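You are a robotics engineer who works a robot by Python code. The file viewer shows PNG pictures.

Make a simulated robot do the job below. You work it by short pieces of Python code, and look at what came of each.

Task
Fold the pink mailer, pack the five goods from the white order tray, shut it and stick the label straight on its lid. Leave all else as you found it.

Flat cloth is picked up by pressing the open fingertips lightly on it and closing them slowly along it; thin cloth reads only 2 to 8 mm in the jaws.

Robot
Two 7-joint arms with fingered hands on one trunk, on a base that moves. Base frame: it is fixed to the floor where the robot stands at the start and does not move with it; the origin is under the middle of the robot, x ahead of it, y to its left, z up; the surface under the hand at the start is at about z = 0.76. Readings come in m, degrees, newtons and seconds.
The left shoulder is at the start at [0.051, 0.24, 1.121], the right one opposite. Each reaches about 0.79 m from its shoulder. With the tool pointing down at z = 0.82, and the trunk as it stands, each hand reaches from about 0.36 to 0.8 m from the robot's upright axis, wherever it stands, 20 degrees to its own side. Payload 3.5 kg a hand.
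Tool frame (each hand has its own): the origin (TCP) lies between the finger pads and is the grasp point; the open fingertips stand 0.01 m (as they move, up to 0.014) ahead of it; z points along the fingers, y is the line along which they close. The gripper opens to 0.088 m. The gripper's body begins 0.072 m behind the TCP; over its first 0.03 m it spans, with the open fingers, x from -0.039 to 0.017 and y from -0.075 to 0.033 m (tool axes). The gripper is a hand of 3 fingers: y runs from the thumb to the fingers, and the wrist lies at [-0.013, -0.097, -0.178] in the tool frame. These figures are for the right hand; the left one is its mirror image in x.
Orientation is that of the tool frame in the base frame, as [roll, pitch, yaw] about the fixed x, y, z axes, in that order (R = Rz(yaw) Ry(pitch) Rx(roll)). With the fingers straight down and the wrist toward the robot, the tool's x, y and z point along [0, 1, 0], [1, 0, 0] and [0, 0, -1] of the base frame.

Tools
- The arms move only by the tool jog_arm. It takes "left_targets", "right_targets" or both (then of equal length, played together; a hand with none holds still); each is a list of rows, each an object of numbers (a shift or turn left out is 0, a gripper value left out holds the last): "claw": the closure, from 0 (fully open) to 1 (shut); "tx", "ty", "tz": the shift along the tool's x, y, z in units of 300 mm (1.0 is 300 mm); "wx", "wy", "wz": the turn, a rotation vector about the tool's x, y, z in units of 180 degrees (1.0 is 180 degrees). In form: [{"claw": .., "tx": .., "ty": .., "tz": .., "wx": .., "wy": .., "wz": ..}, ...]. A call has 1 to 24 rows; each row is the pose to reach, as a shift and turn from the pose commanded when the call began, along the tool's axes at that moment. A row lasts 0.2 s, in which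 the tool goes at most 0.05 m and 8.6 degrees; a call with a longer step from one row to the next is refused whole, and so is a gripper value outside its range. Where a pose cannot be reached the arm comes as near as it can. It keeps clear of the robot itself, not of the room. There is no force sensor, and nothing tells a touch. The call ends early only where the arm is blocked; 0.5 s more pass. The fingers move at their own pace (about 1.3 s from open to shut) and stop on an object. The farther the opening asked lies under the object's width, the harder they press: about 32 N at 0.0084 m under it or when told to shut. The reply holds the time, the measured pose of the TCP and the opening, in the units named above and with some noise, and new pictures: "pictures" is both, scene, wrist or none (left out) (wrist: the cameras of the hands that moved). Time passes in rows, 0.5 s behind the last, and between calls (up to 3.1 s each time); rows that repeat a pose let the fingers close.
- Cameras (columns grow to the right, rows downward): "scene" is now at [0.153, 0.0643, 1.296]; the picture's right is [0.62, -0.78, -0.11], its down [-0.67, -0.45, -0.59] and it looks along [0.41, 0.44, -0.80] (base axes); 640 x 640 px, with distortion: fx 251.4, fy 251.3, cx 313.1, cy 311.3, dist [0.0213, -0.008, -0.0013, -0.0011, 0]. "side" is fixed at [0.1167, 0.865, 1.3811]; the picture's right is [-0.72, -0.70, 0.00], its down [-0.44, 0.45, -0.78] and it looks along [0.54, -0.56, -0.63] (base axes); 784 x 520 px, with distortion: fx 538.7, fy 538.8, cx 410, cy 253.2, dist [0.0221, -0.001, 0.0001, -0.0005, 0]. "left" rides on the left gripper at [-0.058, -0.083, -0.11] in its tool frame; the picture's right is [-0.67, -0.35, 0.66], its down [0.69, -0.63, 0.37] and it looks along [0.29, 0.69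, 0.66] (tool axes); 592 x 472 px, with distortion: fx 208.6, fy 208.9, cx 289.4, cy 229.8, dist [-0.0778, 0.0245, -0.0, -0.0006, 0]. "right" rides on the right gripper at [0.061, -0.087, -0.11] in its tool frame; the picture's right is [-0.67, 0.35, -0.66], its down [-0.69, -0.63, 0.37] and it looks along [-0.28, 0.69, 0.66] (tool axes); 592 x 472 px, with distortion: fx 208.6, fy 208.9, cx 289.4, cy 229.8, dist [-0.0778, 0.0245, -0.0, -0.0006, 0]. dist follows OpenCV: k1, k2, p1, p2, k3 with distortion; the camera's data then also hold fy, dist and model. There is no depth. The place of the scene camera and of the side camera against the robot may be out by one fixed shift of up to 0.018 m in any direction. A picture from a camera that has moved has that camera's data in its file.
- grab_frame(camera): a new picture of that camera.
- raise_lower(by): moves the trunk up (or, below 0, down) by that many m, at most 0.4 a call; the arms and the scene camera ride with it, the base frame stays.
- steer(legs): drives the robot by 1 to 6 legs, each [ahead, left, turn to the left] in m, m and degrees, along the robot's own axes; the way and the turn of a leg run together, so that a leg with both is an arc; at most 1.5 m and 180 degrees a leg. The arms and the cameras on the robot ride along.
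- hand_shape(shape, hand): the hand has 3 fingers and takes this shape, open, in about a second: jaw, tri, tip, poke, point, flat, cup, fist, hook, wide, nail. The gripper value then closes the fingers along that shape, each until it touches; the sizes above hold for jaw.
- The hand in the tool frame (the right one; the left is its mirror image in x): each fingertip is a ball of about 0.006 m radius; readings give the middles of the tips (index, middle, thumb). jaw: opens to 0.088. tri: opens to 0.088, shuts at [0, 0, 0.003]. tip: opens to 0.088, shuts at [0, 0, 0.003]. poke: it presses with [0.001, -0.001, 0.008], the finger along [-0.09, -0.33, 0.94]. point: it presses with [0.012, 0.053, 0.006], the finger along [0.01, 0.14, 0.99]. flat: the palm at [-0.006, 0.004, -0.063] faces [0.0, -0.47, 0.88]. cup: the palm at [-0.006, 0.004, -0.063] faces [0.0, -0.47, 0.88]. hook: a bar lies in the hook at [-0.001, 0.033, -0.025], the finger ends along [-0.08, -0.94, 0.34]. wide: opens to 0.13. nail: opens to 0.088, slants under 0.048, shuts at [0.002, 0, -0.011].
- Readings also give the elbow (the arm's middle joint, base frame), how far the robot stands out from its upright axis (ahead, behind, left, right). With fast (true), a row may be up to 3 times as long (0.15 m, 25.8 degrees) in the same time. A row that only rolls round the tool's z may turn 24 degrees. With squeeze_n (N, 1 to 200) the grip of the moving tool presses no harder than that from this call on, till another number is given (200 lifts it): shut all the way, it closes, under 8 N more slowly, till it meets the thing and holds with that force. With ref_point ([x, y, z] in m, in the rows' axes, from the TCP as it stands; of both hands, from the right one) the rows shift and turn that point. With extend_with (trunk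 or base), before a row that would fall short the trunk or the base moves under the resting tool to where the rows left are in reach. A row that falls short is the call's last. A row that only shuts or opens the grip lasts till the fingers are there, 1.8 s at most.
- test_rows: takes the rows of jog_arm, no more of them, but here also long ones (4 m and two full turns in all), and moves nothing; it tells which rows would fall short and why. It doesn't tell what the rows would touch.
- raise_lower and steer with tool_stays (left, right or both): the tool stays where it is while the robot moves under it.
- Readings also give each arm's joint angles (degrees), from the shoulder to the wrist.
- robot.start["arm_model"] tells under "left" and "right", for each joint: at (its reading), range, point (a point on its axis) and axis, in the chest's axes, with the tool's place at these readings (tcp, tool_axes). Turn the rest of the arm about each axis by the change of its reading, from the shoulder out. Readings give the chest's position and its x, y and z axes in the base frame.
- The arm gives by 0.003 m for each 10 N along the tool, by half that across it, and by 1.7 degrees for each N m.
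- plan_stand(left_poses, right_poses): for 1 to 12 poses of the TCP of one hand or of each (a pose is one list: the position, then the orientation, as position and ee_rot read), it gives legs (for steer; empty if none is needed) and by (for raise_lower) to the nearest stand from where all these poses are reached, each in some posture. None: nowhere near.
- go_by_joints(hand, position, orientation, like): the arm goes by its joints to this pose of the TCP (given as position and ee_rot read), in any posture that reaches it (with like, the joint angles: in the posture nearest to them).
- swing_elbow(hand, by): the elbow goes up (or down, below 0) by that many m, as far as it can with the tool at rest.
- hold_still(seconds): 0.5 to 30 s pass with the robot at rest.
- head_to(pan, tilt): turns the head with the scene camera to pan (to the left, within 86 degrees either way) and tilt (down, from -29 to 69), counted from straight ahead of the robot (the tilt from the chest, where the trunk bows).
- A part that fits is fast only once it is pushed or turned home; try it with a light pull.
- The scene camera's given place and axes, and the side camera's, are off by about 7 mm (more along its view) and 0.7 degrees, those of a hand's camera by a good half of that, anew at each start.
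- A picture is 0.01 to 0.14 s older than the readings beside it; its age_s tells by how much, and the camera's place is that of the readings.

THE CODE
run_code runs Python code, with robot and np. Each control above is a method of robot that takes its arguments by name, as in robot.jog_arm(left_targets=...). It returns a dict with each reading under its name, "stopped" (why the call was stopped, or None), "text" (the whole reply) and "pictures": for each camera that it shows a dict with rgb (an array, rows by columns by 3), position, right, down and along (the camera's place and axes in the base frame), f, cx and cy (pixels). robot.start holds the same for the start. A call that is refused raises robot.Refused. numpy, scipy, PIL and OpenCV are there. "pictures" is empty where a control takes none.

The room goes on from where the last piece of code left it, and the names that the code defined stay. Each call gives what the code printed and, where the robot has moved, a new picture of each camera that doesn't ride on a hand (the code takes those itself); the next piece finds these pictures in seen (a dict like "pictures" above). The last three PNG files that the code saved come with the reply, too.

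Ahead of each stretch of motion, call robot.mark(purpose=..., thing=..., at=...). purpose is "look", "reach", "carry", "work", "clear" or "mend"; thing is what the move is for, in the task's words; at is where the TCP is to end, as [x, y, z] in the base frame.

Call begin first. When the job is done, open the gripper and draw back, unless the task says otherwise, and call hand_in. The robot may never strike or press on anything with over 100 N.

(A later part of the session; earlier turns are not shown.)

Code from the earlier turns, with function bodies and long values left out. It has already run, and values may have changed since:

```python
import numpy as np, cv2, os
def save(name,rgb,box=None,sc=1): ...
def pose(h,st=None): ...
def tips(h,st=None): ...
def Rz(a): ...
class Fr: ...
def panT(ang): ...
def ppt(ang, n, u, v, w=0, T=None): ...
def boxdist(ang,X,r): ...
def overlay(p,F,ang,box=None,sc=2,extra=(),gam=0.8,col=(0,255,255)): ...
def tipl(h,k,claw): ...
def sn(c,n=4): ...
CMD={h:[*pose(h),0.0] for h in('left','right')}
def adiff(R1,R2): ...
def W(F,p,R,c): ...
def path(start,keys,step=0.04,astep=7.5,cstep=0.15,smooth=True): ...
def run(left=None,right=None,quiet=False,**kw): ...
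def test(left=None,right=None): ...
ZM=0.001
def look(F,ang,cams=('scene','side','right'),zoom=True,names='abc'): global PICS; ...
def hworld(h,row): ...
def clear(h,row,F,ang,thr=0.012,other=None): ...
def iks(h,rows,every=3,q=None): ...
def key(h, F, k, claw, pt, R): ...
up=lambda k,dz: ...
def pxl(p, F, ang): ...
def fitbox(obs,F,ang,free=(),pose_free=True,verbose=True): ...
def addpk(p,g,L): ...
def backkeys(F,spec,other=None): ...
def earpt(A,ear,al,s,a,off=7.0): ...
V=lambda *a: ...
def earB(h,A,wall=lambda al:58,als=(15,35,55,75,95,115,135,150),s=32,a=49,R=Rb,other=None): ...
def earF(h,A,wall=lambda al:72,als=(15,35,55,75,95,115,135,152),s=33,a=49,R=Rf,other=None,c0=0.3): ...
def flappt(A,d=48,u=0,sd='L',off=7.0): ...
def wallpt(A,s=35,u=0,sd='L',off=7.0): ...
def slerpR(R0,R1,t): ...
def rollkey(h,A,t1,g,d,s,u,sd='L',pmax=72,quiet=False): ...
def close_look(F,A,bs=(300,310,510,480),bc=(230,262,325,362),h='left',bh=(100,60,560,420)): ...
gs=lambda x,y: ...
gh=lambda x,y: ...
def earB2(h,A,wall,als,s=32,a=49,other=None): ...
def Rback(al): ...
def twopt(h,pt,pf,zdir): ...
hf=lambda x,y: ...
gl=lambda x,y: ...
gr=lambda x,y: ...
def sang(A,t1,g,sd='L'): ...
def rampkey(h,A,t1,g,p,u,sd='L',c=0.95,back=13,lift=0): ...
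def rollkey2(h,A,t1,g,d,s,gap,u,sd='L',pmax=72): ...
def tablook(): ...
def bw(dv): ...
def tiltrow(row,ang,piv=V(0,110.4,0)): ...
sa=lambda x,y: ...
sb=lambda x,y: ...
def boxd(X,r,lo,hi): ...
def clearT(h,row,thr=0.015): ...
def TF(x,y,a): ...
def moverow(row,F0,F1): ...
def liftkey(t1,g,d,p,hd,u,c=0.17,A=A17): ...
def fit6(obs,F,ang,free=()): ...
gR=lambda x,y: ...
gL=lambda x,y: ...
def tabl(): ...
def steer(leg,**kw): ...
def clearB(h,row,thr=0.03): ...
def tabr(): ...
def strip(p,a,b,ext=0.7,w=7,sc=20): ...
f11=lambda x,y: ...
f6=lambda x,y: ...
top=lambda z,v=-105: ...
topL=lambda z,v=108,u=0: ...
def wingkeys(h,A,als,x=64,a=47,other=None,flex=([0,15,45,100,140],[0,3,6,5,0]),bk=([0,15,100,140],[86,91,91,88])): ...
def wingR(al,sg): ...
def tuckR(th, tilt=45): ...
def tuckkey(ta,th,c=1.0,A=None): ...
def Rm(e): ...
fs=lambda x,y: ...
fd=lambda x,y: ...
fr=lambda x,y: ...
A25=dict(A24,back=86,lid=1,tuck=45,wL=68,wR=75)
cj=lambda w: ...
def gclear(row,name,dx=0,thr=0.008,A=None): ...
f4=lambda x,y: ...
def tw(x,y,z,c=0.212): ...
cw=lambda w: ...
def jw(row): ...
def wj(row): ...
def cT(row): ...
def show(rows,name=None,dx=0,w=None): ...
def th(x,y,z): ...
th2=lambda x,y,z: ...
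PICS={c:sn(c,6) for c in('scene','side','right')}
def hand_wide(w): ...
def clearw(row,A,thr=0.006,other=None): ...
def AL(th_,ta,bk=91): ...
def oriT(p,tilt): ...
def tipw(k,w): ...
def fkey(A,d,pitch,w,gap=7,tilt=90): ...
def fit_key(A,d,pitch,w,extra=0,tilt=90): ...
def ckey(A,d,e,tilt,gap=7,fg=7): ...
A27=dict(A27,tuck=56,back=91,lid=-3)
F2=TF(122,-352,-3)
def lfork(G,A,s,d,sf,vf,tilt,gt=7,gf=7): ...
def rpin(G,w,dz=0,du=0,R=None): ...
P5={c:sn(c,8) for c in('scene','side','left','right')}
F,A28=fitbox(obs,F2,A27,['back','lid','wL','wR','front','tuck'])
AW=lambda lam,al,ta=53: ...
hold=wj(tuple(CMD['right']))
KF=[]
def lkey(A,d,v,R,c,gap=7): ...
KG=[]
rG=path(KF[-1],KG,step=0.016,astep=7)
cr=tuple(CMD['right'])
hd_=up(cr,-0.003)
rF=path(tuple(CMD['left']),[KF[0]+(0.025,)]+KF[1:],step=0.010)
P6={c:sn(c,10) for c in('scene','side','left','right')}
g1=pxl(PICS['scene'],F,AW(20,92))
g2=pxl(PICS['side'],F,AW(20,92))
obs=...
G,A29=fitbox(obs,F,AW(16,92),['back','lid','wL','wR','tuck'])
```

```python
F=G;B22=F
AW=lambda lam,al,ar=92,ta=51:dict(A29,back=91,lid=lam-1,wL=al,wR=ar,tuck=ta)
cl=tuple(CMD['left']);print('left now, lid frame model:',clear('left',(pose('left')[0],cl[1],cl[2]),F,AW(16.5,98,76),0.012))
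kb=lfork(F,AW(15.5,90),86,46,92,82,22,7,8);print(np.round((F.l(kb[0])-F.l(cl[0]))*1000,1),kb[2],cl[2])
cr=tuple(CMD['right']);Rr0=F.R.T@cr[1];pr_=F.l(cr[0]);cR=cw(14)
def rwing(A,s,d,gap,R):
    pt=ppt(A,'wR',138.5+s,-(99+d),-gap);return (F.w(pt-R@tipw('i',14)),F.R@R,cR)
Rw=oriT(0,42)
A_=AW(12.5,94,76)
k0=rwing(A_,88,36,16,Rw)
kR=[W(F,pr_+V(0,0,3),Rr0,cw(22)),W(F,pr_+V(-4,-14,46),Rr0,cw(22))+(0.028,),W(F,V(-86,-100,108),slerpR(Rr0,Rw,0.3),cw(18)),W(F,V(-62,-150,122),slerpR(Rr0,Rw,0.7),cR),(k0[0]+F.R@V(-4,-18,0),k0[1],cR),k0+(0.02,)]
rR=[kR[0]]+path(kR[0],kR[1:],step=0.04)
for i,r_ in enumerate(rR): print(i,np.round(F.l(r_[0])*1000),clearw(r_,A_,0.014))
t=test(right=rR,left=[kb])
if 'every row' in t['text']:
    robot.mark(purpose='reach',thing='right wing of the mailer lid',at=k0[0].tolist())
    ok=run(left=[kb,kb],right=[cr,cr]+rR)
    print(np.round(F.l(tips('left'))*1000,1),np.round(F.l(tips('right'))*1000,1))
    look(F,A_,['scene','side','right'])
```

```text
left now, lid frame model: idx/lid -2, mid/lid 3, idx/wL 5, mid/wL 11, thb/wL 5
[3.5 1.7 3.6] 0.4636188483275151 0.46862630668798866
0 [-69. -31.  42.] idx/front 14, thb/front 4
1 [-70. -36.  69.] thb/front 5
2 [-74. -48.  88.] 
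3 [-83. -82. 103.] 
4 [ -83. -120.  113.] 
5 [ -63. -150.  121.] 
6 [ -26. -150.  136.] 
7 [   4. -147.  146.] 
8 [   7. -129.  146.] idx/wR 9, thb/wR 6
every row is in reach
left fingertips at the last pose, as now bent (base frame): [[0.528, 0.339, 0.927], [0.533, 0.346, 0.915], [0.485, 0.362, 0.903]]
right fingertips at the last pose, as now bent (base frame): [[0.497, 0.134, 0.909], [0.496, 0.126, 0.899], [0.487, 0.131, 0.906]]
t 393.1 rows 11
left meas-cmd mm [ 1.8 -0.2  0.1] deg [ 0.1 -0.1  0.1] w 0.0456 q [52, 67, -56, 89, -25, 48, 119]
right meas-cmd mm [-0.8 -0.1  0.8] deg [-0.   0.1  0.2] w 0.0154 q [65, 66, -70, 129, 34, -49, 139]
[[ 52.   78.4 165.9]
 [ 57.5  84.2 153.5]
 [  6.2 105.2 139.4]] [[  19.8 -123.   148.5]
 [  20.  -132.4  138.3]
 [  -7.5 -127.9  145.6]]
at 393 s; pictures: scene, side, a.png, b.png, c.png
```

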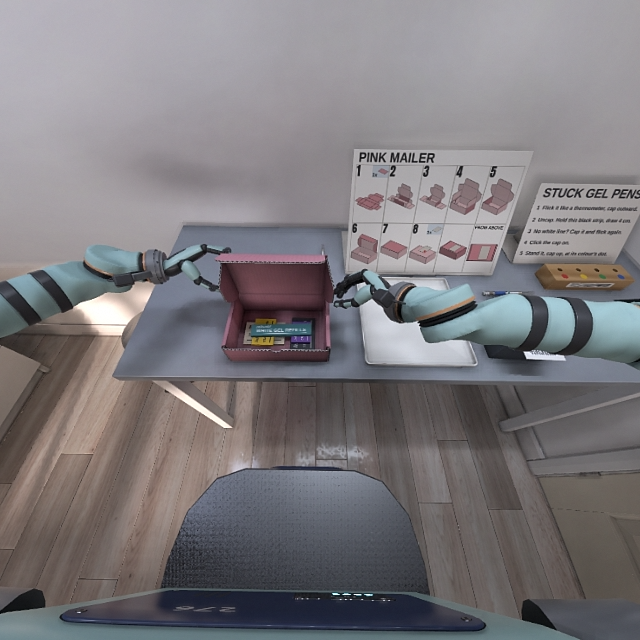

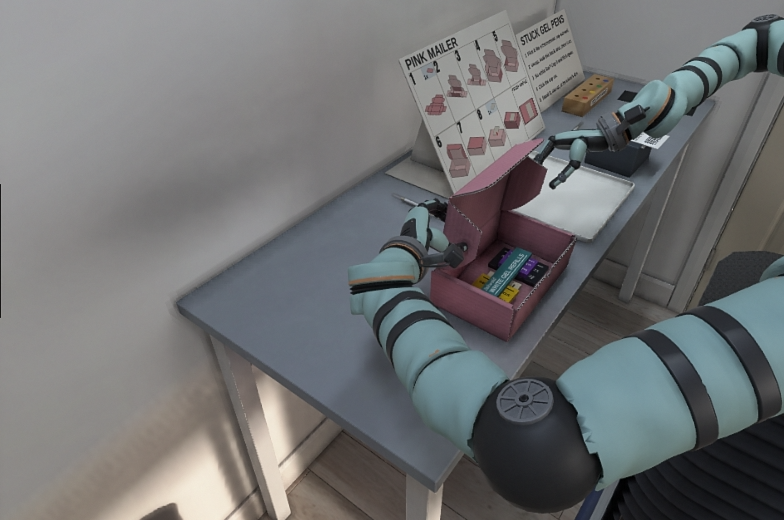

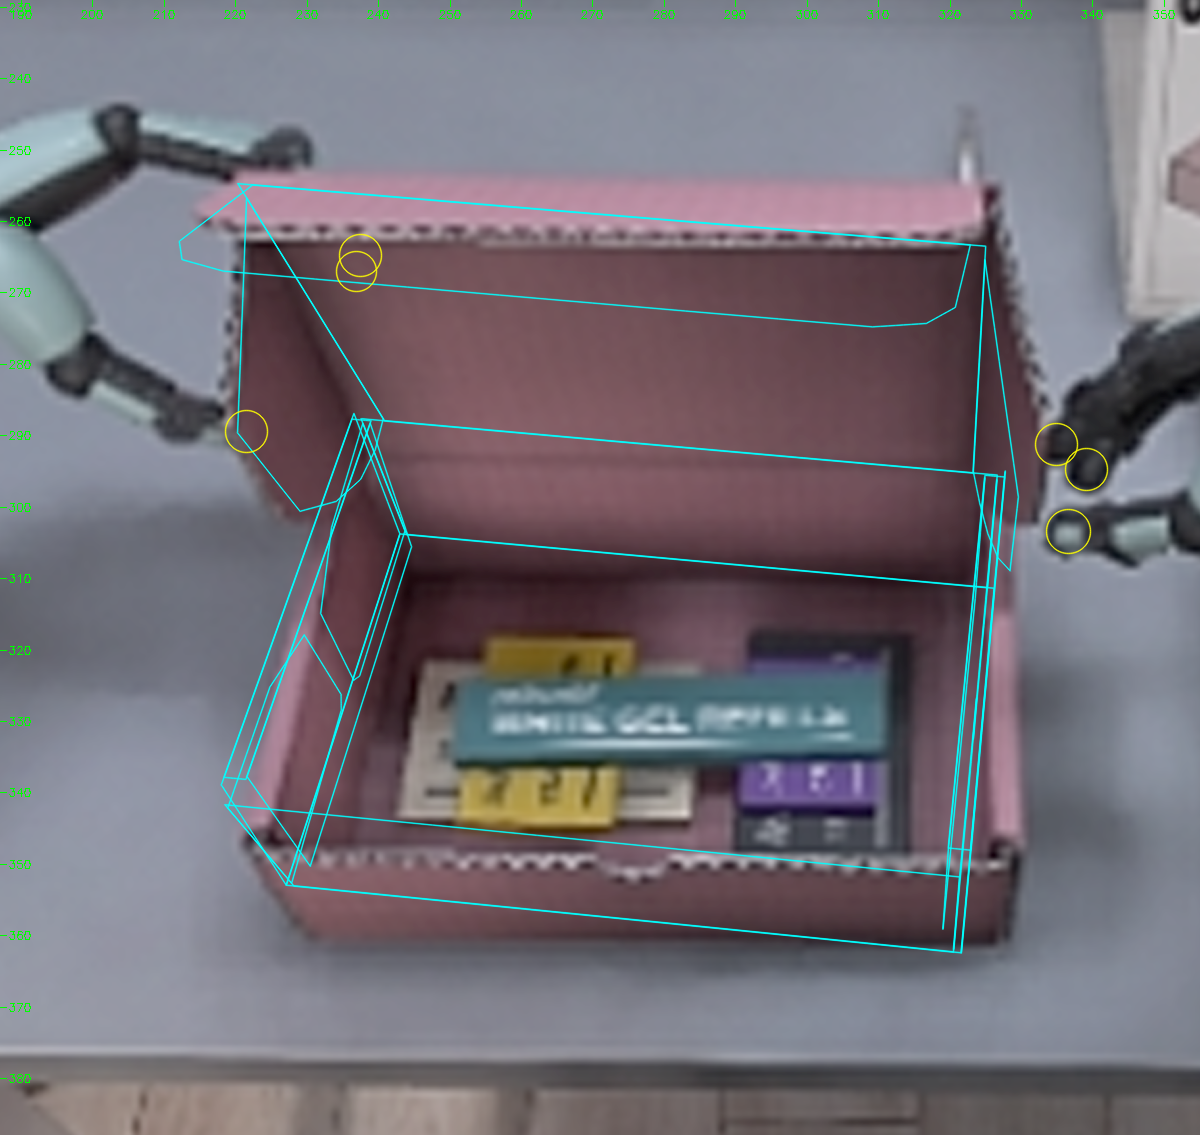

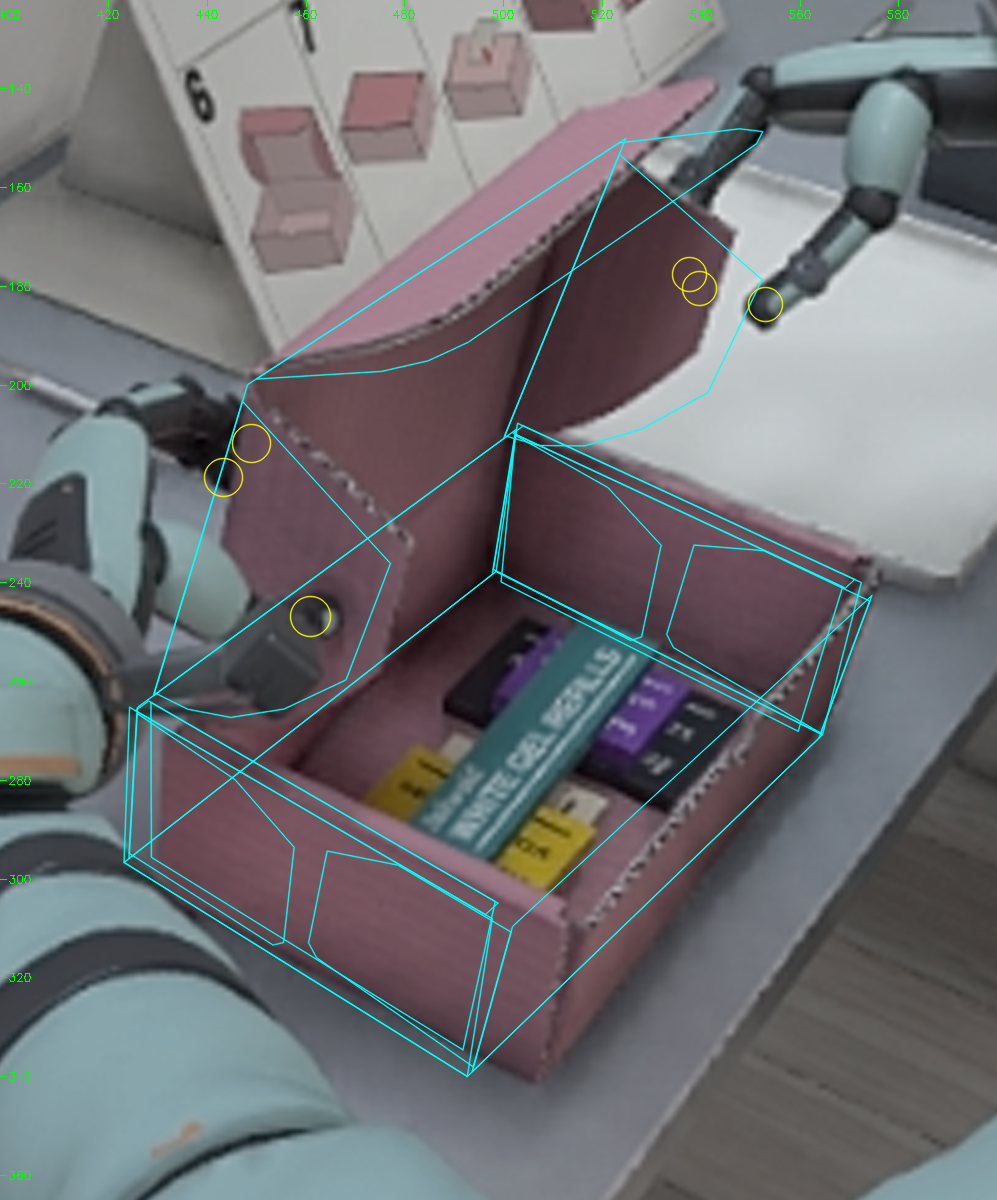

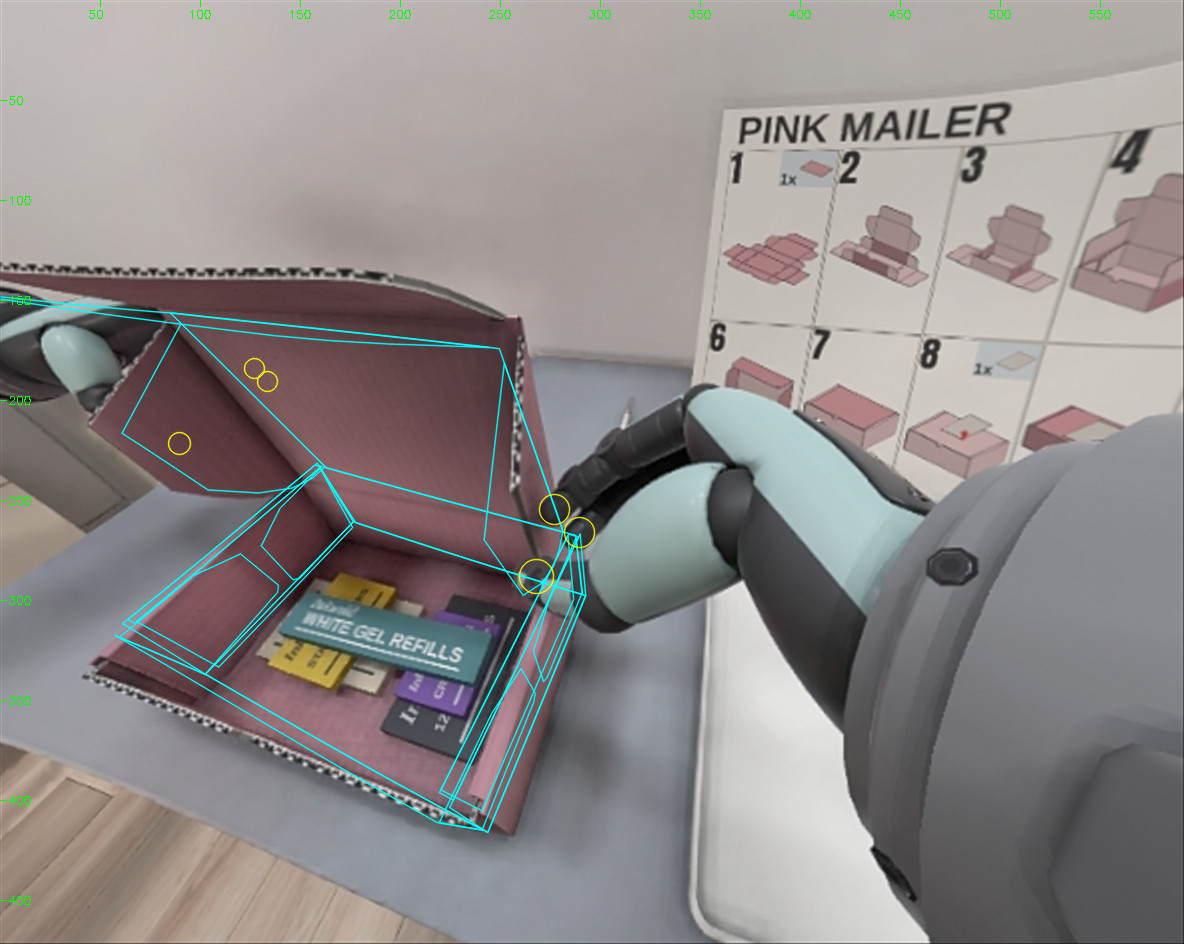

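```python
g1=pxl(PICS['scene'],F,A_);g2=pxl(PICS['side'],F,A_)
obs=addpk(PICS['scene'],g1,[((308,938),'floor',(-70.5,109.5,-1)),((1010,942),'floor',(-70.5,-109.5,-1)),((247,850),'front',(-138.5,107)),((1015,862),'front',(-138.5,-107)),((232,175),'lid',(275.5,99)),((995,187),'lid',(275.5,-99)),((410,575),'floor',(70.5,102,1)),((1045,400),'wR',(248,-158.5)),((1040,520),'wR',(197,-158.5))])
obs+=addpk(PICS['side'],g2,[((255,367),'lid',(275.5,99)),((413,545),'wL',(248,158.5)),((385,665),'wL',(197,158.5)),((735,233),'wR',(248,-158.5)),((697,352),'wR',(197,-158.5)),((540,1082),'floor',(-70.5,109.5,-1)),((157,880),'floor',(70.5,109.5,-1)),((585,928),'front',(-138.5,107)),((880,578),'front',(-138.5,-107)),((717,86),'tuck',(336,-84))])
obs+=addpk(PICS['right'],hf,[((516,487),'wR',(248,-158.5)),((520,317),'lid',(275.5,-99)),((90,422),'wL',(248,158.5)),((172,490),'wL',(197,158.5)),((513,835),'floor',(-70.5,-109.5,-1)),((85,677),'front',(-138.5,107)),((475,828),'front',(-138.5,-107))])
F,A30=fitbox(obs,F,AW(8,88,76),['back','lid','wL','wR','tuck']);B23=F
def lidco(X,A):
    R,t=panT(A)['lid'];q=(F.l(X)-t)@R;return np.round(np.c_[q[:,0]*1000-138.5,q[:,1]*1000,(q[:,2]-ZM)*1000],1)
print('left tips s,v,d',lidco(np.array(tips('left')),A30));print('right',lidco(np.array(tips('right')),A30))
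```

```text
pose [ 109.9 -360.6] 0.19 {'back': 93.4, 'lid': 0.7, 'wL': 87.9, 'wR': 76.0, 'tuck': 54.4} res [0.6, 1.3, 1.9, 1.3, 0.8, 0.5, 0.6, 3.7, 1.3, 1.7, 0.9, 1.7, 0.9, 0.5, 0.2, 2.1, 0.9, 1.0, 0.1, 0.4, 1.3, 0.3, 1.5, 0.3, 2.0, 1.9]
left tips s,v,d [[ 96.8  78.3  -7.9]
 [ 83.9  83.5 -13. ]
 [ 73.4 109.5  36.8]]
right [[  83.1 -118.9   45.2]
 [  73.  -128.4   46.6]
 [  82.2 -121.1   73. ]]
at 393 s; pictures: none, as the robot has not moved
```

```python
AW=lambda lam,al,ar,ta=54:dict(A30,back=92,lid=lam-2,wL=al,wR=ar,tuck=ta)
KL=[];KR=[]
for lam,al,ar,sl,sr,gf in[(4,92,86,74,83,10),(4,95,95,74,83,10),(12,95,95,71,80,9),(21,95,95,67,76,9),(30,95,95,64,73,9)]:
    A=AW(lam,al,ar);l_=lfork(F,A,sl,39,91,81,22,7,gf);r_=rwing(A,sr,43,7,oriT(0.7*(lam-4),42));KL.append(l_);KR.append(r_)
    print(lam,np.round(F.l(l_[0])*1000),round(l_[2],2),clear('left',l_,F,A,0.006),'|',np.round(F.l(r_[0])*1000),clearw(r_,A,0.008))
cl=tuple(CMD['left']);cr=tuple(CMD['right']);print(np.round(F.l(cl[0])*1000),cl[2],adiff(cl[1],KL[0][1]),np.round(F.l(cr[0])*1000))
def both(KL,KR,ns):
    L=[];R_=[];a,b=tuple(CMD['left']),tuple(CMD['right'])
    for l_,r_,n in zip(KL,KR,ns):
        for t_ in np.arange(1,n+1)/n:
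            L.append((a[0]+(l_[0]-a[0])*t_,slerpR(a[1],l_[1],t_),a[2]+(l_[2]-a[2])*t_));R_.append((b[0]+(r_[0]-b[0])*t_,slerpR(b[1],r_[1],t_),b[2]+(r_[2]-b[2])*t_))
        a,b=l_,r_
    return L,R_
rl,rr=both(KL,KR,[2,1,2,2,2])
t=test(left=rl,right=rr)
if 'every row' in t['text']:
    robot.mark(purpose='work',thing='shut the lid of the pink mailer with both wings guided in',at=rl[-1][0].tolist())
    ok=run(left=rl,right=rr)
    print(np.round(F.l(tips('left'))*1000,1),np.round(F.l(tips('right'))*1000,1))
    A_=AW(30,95,95);look(F,A_,['scene','side','right'])
```

```text
4 [ 48.  94. 152.] 0.49 idx/lid -0, thb/wL 0 | [   8. -114.  147.] idx/wR -0, thb/wR 6
4 [ 48.  93. 152.] 0.5 idx/lid -0, idx/wL 6, thb/wL -0 | [   7. -108.  147.] idx/wR 0
12 [ 36.  93. 147.] 0.49 idx/lid -2, mid/lid 6, idx/wL 4, thb/wL -0 | [  -3. -108.  135.] idx/wR 0
21 [ 25.  93. 139.] 0.48 idx/lid -2, idx/wL 3, thb/wL 0 | [ -11. -108.  120.] idx/wR 0
30 [ 15.  93. 130.] 0.46 idx/lid -2, idx/wL 1, thb/wL 0 | [ -17. -108.  105.] idx/wR 0
[ 45.  98. 152.] 0.4636188483275151 4.699542391928854 [   3. -123.  146.]
every row is in reach
left fingertips at the last pose, as now bent (base frame): [[0.49, 0.333, 0.917], [0.501, 0.339, 0.911], [0.466, 0.354, 0.868]]
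right fingertips at the last pose, as now bent (base frame): [[0.483, 0.15, 0.871], [0.488, 0.141, 0.861], [0.459, 0.142, 0.86]]
t 395.4 rows 9
left meas-cmd mm [ 0.6 -1.6  2.1] deg [0.4 0.2 0. ] w 0.0466 q [27, 56, -32, 95, -25, 47, 77]
right meas-cmd mm [-0.4 -1.1 -0.1] deg [ 0.3 -0.   0. ] w 0.0154 q [45, 59, -64, 127, -2, -44, 135]
[[ 28.6  75.2 161.4]
 [ 37.1  81.7 150.8]
 [  4.2  98.3 110.1]] [[  -6.8 -103.1  110.7]
 [  -2.4 -112.3  100.5]
 [ -30.8 -107.8   98.7]]
at 395 s; pictures: scene, side, a.png, b.png, c.png
```

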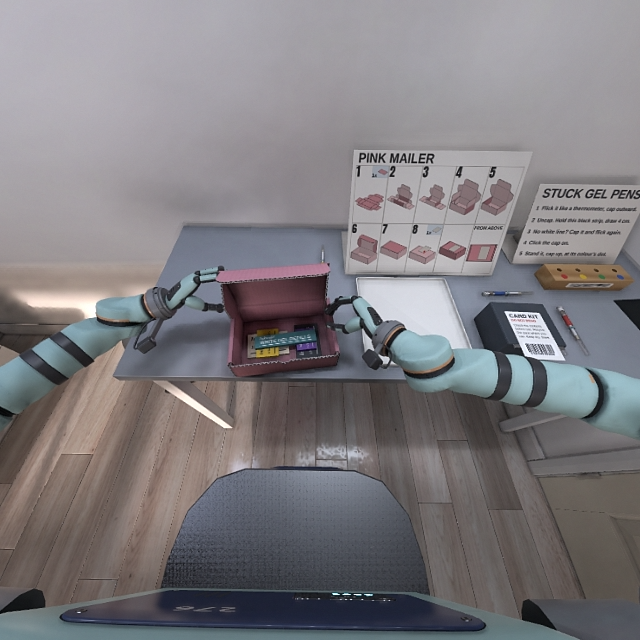

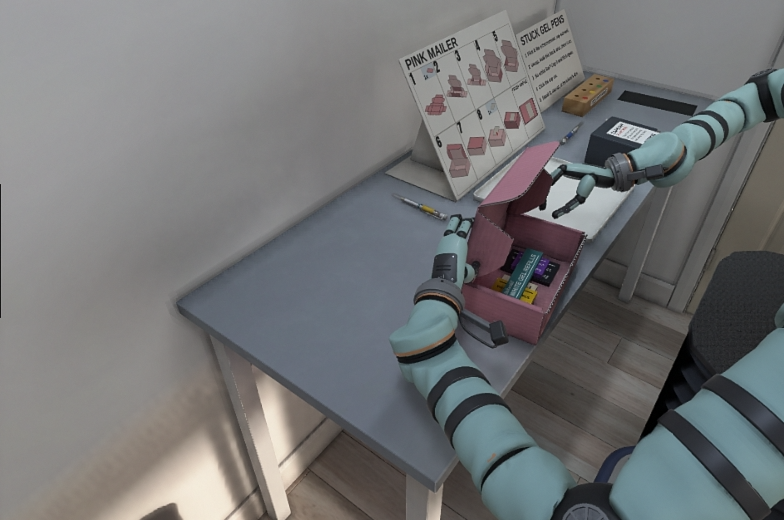

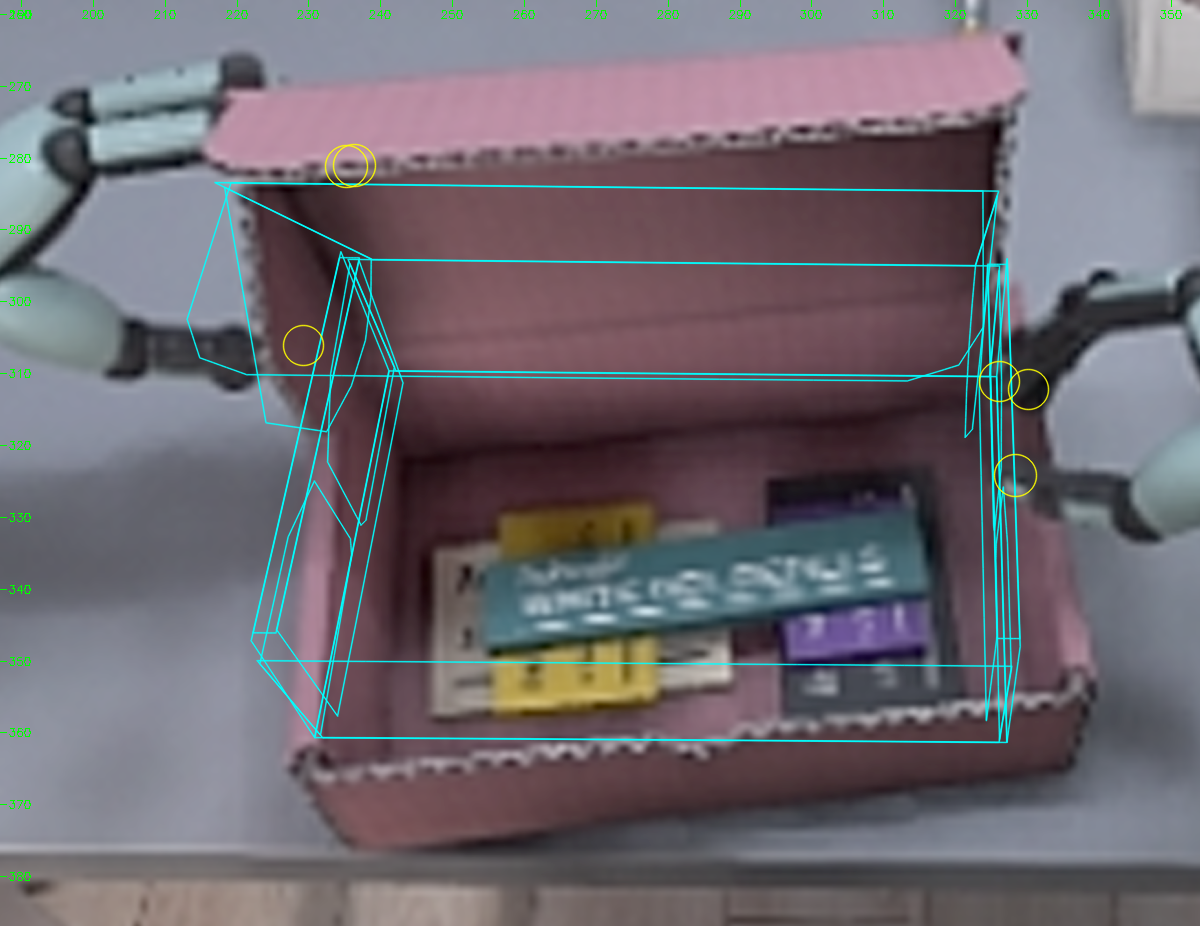

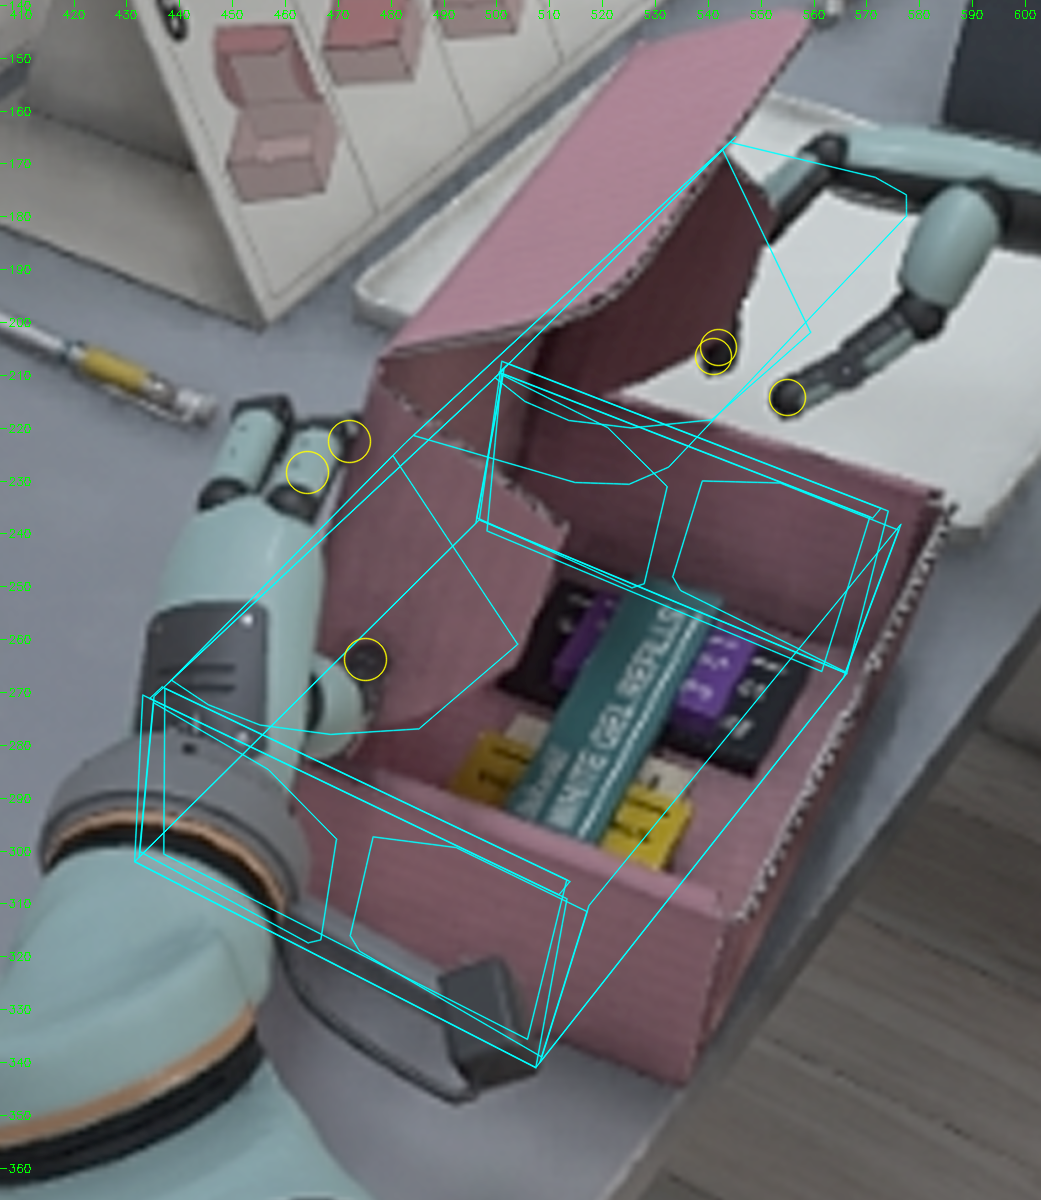

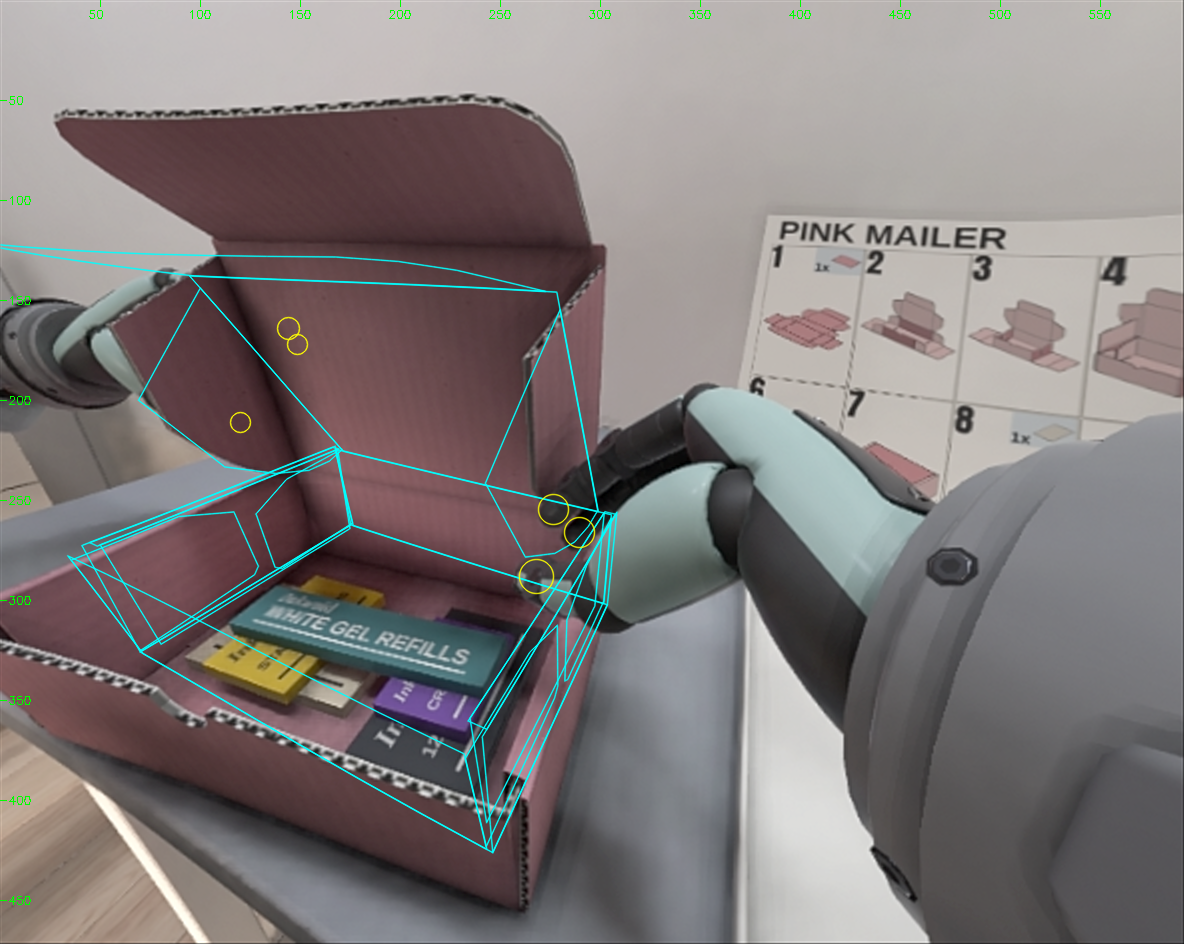

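```python
import inspect
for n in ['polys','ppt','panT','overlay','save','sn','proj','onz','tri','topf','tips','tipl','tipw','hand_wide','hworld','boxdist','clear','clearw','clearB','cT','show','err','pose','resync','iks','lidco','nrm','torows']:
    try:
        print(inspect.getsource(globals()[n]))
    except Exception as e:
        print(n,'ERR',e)
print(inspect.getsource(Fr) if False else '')
print(A30, A25)
p=sn('scene');save('a.png',np.array(p['rgb']));
p=sn('side');save('b.png',np.array(p['rgb']));
```

```text
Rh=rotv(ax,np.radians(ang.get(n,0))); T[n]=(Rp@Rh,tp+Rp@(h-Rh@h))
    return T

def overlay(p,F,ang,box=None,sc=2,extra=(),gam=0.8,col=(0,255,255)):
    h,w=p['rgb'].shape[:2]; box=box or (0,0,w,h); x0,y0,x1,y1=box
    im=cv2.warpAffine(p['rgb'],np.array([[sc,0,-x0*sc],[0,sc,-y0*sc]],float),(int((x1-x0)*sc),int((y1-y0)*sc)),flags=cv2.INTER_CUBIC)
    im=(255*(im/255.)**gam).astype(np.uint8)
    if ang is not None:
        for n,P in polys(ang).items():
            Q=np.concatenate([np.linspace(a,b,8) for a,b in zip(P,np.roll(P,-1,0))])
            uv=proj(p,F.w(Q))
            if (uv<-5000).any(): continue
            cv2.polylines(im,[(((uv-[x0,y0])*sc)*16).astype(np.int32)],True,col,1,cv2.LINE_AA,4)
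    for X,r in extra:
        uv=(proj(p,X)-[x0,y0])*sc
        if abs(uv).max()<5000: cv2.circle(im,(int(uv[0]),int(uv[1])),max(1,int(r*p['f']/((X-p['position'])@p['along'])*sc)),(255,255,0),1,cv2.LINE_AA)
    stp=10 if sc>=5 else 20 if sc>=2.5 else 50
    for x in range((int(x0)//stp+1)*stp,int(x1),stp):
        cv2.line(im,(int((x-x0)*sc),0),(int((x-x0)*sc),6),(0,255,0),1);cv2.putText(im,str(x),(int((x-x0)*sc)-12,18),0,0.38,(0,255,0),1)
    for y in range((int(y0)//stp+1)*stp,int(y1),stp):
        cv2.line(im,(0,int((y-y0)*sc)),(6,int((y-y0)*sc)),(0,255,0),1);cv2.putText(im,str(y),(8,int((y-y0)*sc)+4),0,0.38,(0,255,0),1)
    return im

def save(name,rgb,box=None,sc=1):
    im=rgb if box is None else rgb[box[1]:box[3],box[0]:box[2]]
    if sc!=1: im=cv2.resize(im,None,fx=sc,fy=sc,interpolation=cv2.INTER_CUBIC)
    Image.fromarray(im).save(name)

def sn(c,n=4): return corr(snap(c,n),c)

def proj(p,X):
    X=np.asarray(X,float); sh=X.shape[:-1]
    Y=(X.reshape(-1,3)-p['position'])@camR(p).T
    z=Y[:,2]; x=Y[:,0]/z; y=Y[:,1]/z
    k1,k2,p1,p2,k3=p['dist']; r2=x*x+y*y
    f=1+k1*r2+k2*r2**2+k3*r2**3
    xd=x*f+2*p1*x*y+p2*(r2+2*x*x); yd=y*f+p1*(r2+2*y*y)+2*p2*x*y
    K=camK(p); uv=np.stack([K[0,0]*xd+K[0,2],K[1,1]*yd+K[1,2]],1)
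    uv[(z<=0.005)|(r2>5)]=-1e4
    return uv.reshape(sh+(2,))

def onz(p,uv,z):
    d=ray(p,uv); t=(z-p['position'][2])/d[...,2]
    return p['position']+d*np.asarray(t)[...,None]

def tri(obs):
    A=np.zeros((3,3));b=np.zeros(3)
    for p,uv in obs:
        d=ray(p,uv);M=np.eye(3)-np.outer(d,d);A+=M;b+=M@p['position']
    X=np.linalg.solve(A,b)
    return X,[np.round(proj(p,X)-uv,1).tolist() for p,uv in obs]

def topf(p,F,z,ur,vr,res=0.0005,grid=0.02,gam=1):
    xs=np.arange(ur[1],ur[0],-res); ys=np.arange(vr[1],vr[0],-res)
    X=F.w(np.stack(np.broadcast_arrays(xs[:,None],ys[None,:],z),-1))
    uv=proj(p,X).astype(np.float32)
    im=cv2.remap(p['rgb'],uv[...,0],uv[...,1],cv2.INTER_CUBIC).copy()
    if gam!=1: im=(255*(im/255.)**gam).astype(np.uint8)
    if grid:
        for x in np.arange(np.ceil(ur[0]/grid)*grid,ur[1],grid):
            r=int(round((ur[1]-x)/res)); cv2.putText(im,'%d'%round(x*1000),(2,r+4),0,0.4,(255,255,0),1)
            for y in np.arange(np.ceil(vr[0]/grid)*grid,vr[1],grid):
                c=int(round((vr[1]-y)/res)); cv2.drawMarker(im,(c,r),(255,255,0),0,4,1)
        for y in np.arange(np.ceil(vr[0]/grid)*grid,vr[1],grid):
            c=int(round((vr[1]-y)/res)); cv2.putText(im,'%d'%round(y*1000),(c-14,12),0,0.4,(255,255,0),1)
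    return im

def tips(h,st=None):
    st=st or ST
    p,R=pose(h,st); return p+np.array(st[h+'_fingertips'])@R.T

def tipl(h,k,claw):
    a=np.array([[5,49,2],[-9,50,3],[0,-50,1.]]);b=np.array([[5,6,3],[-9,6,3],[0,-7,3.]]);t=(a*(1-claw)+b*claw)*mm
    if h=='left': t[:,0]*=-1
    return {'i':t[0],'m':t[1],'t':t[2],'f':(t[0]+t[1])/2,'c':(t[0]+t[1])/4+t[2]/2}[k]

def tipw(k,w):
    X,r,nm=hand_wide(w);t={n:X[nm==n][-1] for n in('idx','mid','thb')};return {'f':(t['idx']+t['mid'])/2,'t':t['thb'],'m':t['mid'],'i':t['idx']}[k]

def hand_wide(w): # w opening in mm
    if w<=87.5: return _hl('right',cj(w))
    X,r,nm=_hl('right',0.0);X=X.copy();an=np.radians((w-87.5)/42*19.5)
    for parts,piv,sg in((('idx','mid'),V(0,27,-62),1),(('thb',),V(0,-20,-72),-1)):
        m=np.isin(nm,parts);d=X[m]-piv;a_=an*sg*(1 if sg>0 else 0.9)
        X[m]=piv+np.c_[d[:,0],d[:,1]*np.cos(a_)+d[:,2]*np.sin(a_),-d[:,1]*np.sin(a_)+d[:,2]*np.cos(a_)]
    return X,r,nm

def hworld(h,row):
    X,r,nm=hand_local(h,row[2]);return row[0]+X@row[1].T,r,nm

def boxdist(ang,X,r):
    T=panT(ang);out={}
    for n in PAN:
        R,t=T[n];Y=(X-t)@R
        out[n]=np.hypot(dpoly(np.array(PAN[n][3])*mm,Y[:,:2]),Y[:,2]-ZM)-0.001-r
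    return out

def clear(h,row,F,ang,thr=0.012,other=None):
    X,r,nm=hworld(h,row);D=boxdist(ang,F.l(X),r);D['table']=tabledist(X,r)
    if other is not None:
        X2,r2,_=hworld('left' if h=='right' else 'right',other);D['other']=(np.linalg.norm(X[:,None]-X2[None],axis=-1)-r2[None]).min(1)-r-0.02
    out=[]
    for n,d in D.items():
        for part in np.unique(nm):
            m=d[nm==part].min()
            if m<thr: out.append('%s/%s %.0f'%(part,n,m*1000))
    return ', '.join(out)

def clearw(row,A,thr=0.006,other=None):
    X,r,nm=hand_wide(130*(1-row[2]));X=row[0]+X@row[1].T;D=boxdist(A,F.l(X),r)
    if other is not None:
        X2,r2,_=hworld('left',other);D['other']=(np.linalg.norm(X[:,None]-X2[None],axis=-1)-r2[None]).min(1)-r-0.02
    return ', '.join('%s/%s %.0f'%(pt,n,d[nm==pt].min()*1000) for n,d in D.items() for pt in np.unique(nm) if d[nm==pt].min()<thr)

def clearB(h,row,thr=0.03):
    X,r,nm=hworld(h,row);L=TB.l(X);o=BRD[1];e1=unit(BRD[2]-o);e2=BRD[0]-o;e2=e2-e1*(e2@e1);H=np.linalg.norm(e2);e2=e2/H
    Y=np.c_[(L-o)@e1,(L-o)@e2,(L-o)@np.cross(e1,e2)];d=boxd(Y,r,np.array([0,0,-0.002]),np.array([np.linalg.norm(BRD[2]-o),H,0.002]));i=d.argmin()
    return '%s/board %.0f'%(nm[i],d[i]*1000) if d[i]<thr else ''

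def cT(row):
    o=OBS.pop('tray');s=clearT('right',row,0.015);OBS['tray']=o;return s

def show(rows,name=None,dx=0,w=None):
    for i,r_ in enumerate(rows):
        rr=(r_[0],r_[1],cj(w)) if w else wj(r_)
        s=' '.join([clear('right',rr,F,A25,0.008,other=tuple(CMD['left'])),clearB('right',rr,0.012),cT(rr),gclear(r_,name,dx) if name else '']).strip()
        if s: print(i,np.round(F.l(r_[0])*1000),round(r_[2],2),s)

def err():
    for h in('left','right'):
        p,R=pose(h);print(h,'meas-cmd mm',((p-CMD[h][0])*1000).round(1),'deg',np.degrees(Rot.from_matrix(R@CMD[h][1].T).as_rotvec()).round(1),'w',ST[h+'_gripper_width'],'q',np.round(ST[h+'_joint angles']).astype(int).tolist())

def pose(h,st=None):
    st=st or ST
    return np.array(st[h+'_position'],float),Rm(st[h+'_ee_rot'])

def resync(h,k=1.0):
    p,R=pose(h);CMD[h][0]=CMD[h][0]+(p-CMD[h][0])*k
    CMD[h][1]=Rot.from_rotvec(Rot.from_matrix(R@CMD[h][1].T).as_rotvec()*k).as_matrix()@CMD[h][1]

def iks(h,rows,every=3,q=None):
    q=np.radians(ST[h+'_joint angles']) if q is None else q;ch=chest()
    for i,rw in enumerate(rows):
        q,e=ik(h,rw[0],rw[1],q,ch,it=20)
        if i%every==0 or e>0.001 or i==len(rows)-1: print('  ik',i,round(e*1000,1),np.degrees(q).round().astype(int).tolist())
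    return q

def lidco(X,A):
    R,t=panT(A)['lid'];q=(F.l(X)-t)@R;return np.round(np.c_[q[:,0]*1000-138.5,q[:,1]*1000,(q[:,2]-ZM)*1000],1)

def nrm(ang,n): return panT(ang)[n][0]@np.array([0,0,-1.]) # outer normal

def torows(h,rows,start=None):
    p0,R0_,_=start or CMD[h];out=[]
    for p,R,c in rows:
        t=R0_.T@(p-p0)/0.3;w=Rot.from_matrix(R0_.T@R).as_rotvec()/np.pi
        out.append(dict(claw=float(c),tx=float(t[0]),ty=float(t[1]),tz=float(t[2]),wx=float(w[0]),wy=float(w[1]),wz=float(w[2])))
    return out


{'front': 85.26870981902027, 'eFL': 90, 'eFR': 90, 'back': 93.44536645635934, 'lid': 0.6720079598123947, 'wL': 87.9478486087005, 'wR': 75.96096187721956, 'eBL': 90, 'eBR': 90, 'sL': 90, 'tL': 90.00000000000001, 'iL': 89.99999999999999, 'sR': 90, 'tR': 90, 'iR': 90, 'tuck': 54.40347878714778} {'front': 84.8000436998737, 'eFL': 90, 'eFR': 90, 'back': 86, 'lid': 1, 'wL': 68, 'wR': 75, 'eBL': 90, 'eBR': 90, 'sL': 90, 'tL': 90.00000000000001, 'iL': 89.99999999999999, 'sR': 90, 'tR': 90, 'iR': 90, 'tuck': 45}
at 395 s; pictures: a.png, b.png
```

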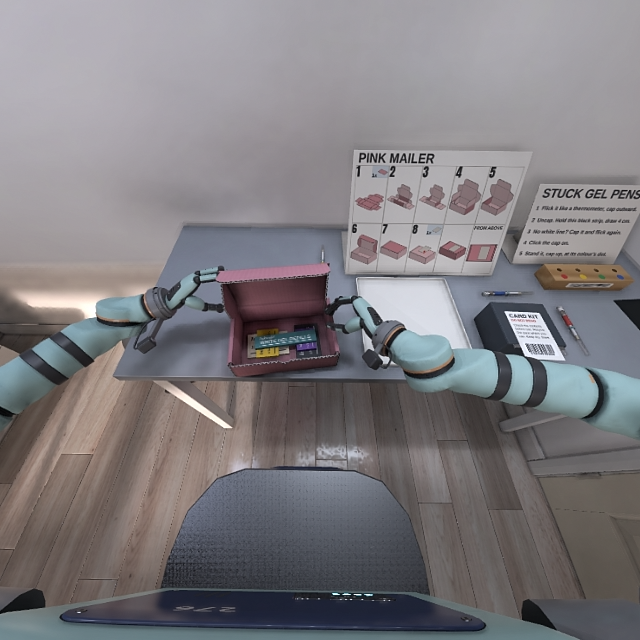

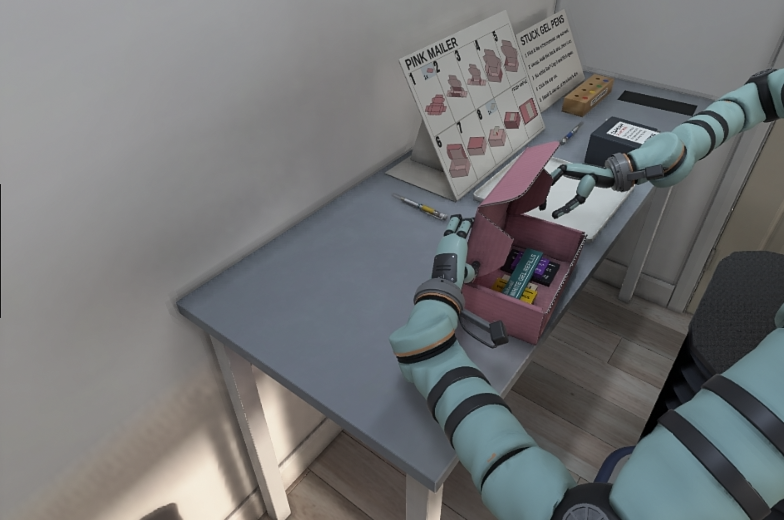

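```python
A_=AW(30,95,95)
gs=pxl(PICS['scene'],F,A_);gd=pxl(PICS['side'],F,A_)
obs=addpk(PICS['scene'],gs,[((350,848),'floor',(-70.5,109.5)),((1072,768),'floor',(-70.5,-109.5)),((300,772),'front',(-138.5,107)),((1092,690),'front',(-138.5,-107)),((1018,35),'lid',(275.5,-99))])
obs+=addpk(PICS['side'],gd,[((688,1083),'floor',(-70.5,109.5)),((735,920),'front',(-138.5,107)),((957,507),'front',(-138.5,-107)),((380,360),'lid',(275.5,99))])
G,A=fitbox(obs,TF(90,-370,7),AW(10,90,90),free=['lid','front'])
look(G,A,('scene','side','left'))
```

```text
pose [  85.4 -372. ] 6.97 {'lid': 5.8, 'front': 87.2} res [1.1, 1.1, 0.9, 1.6, 0.4, 0.9, 0.9, 1.1, 0.2]
at 395 s; pictures: a.png, b.png, c.png
```

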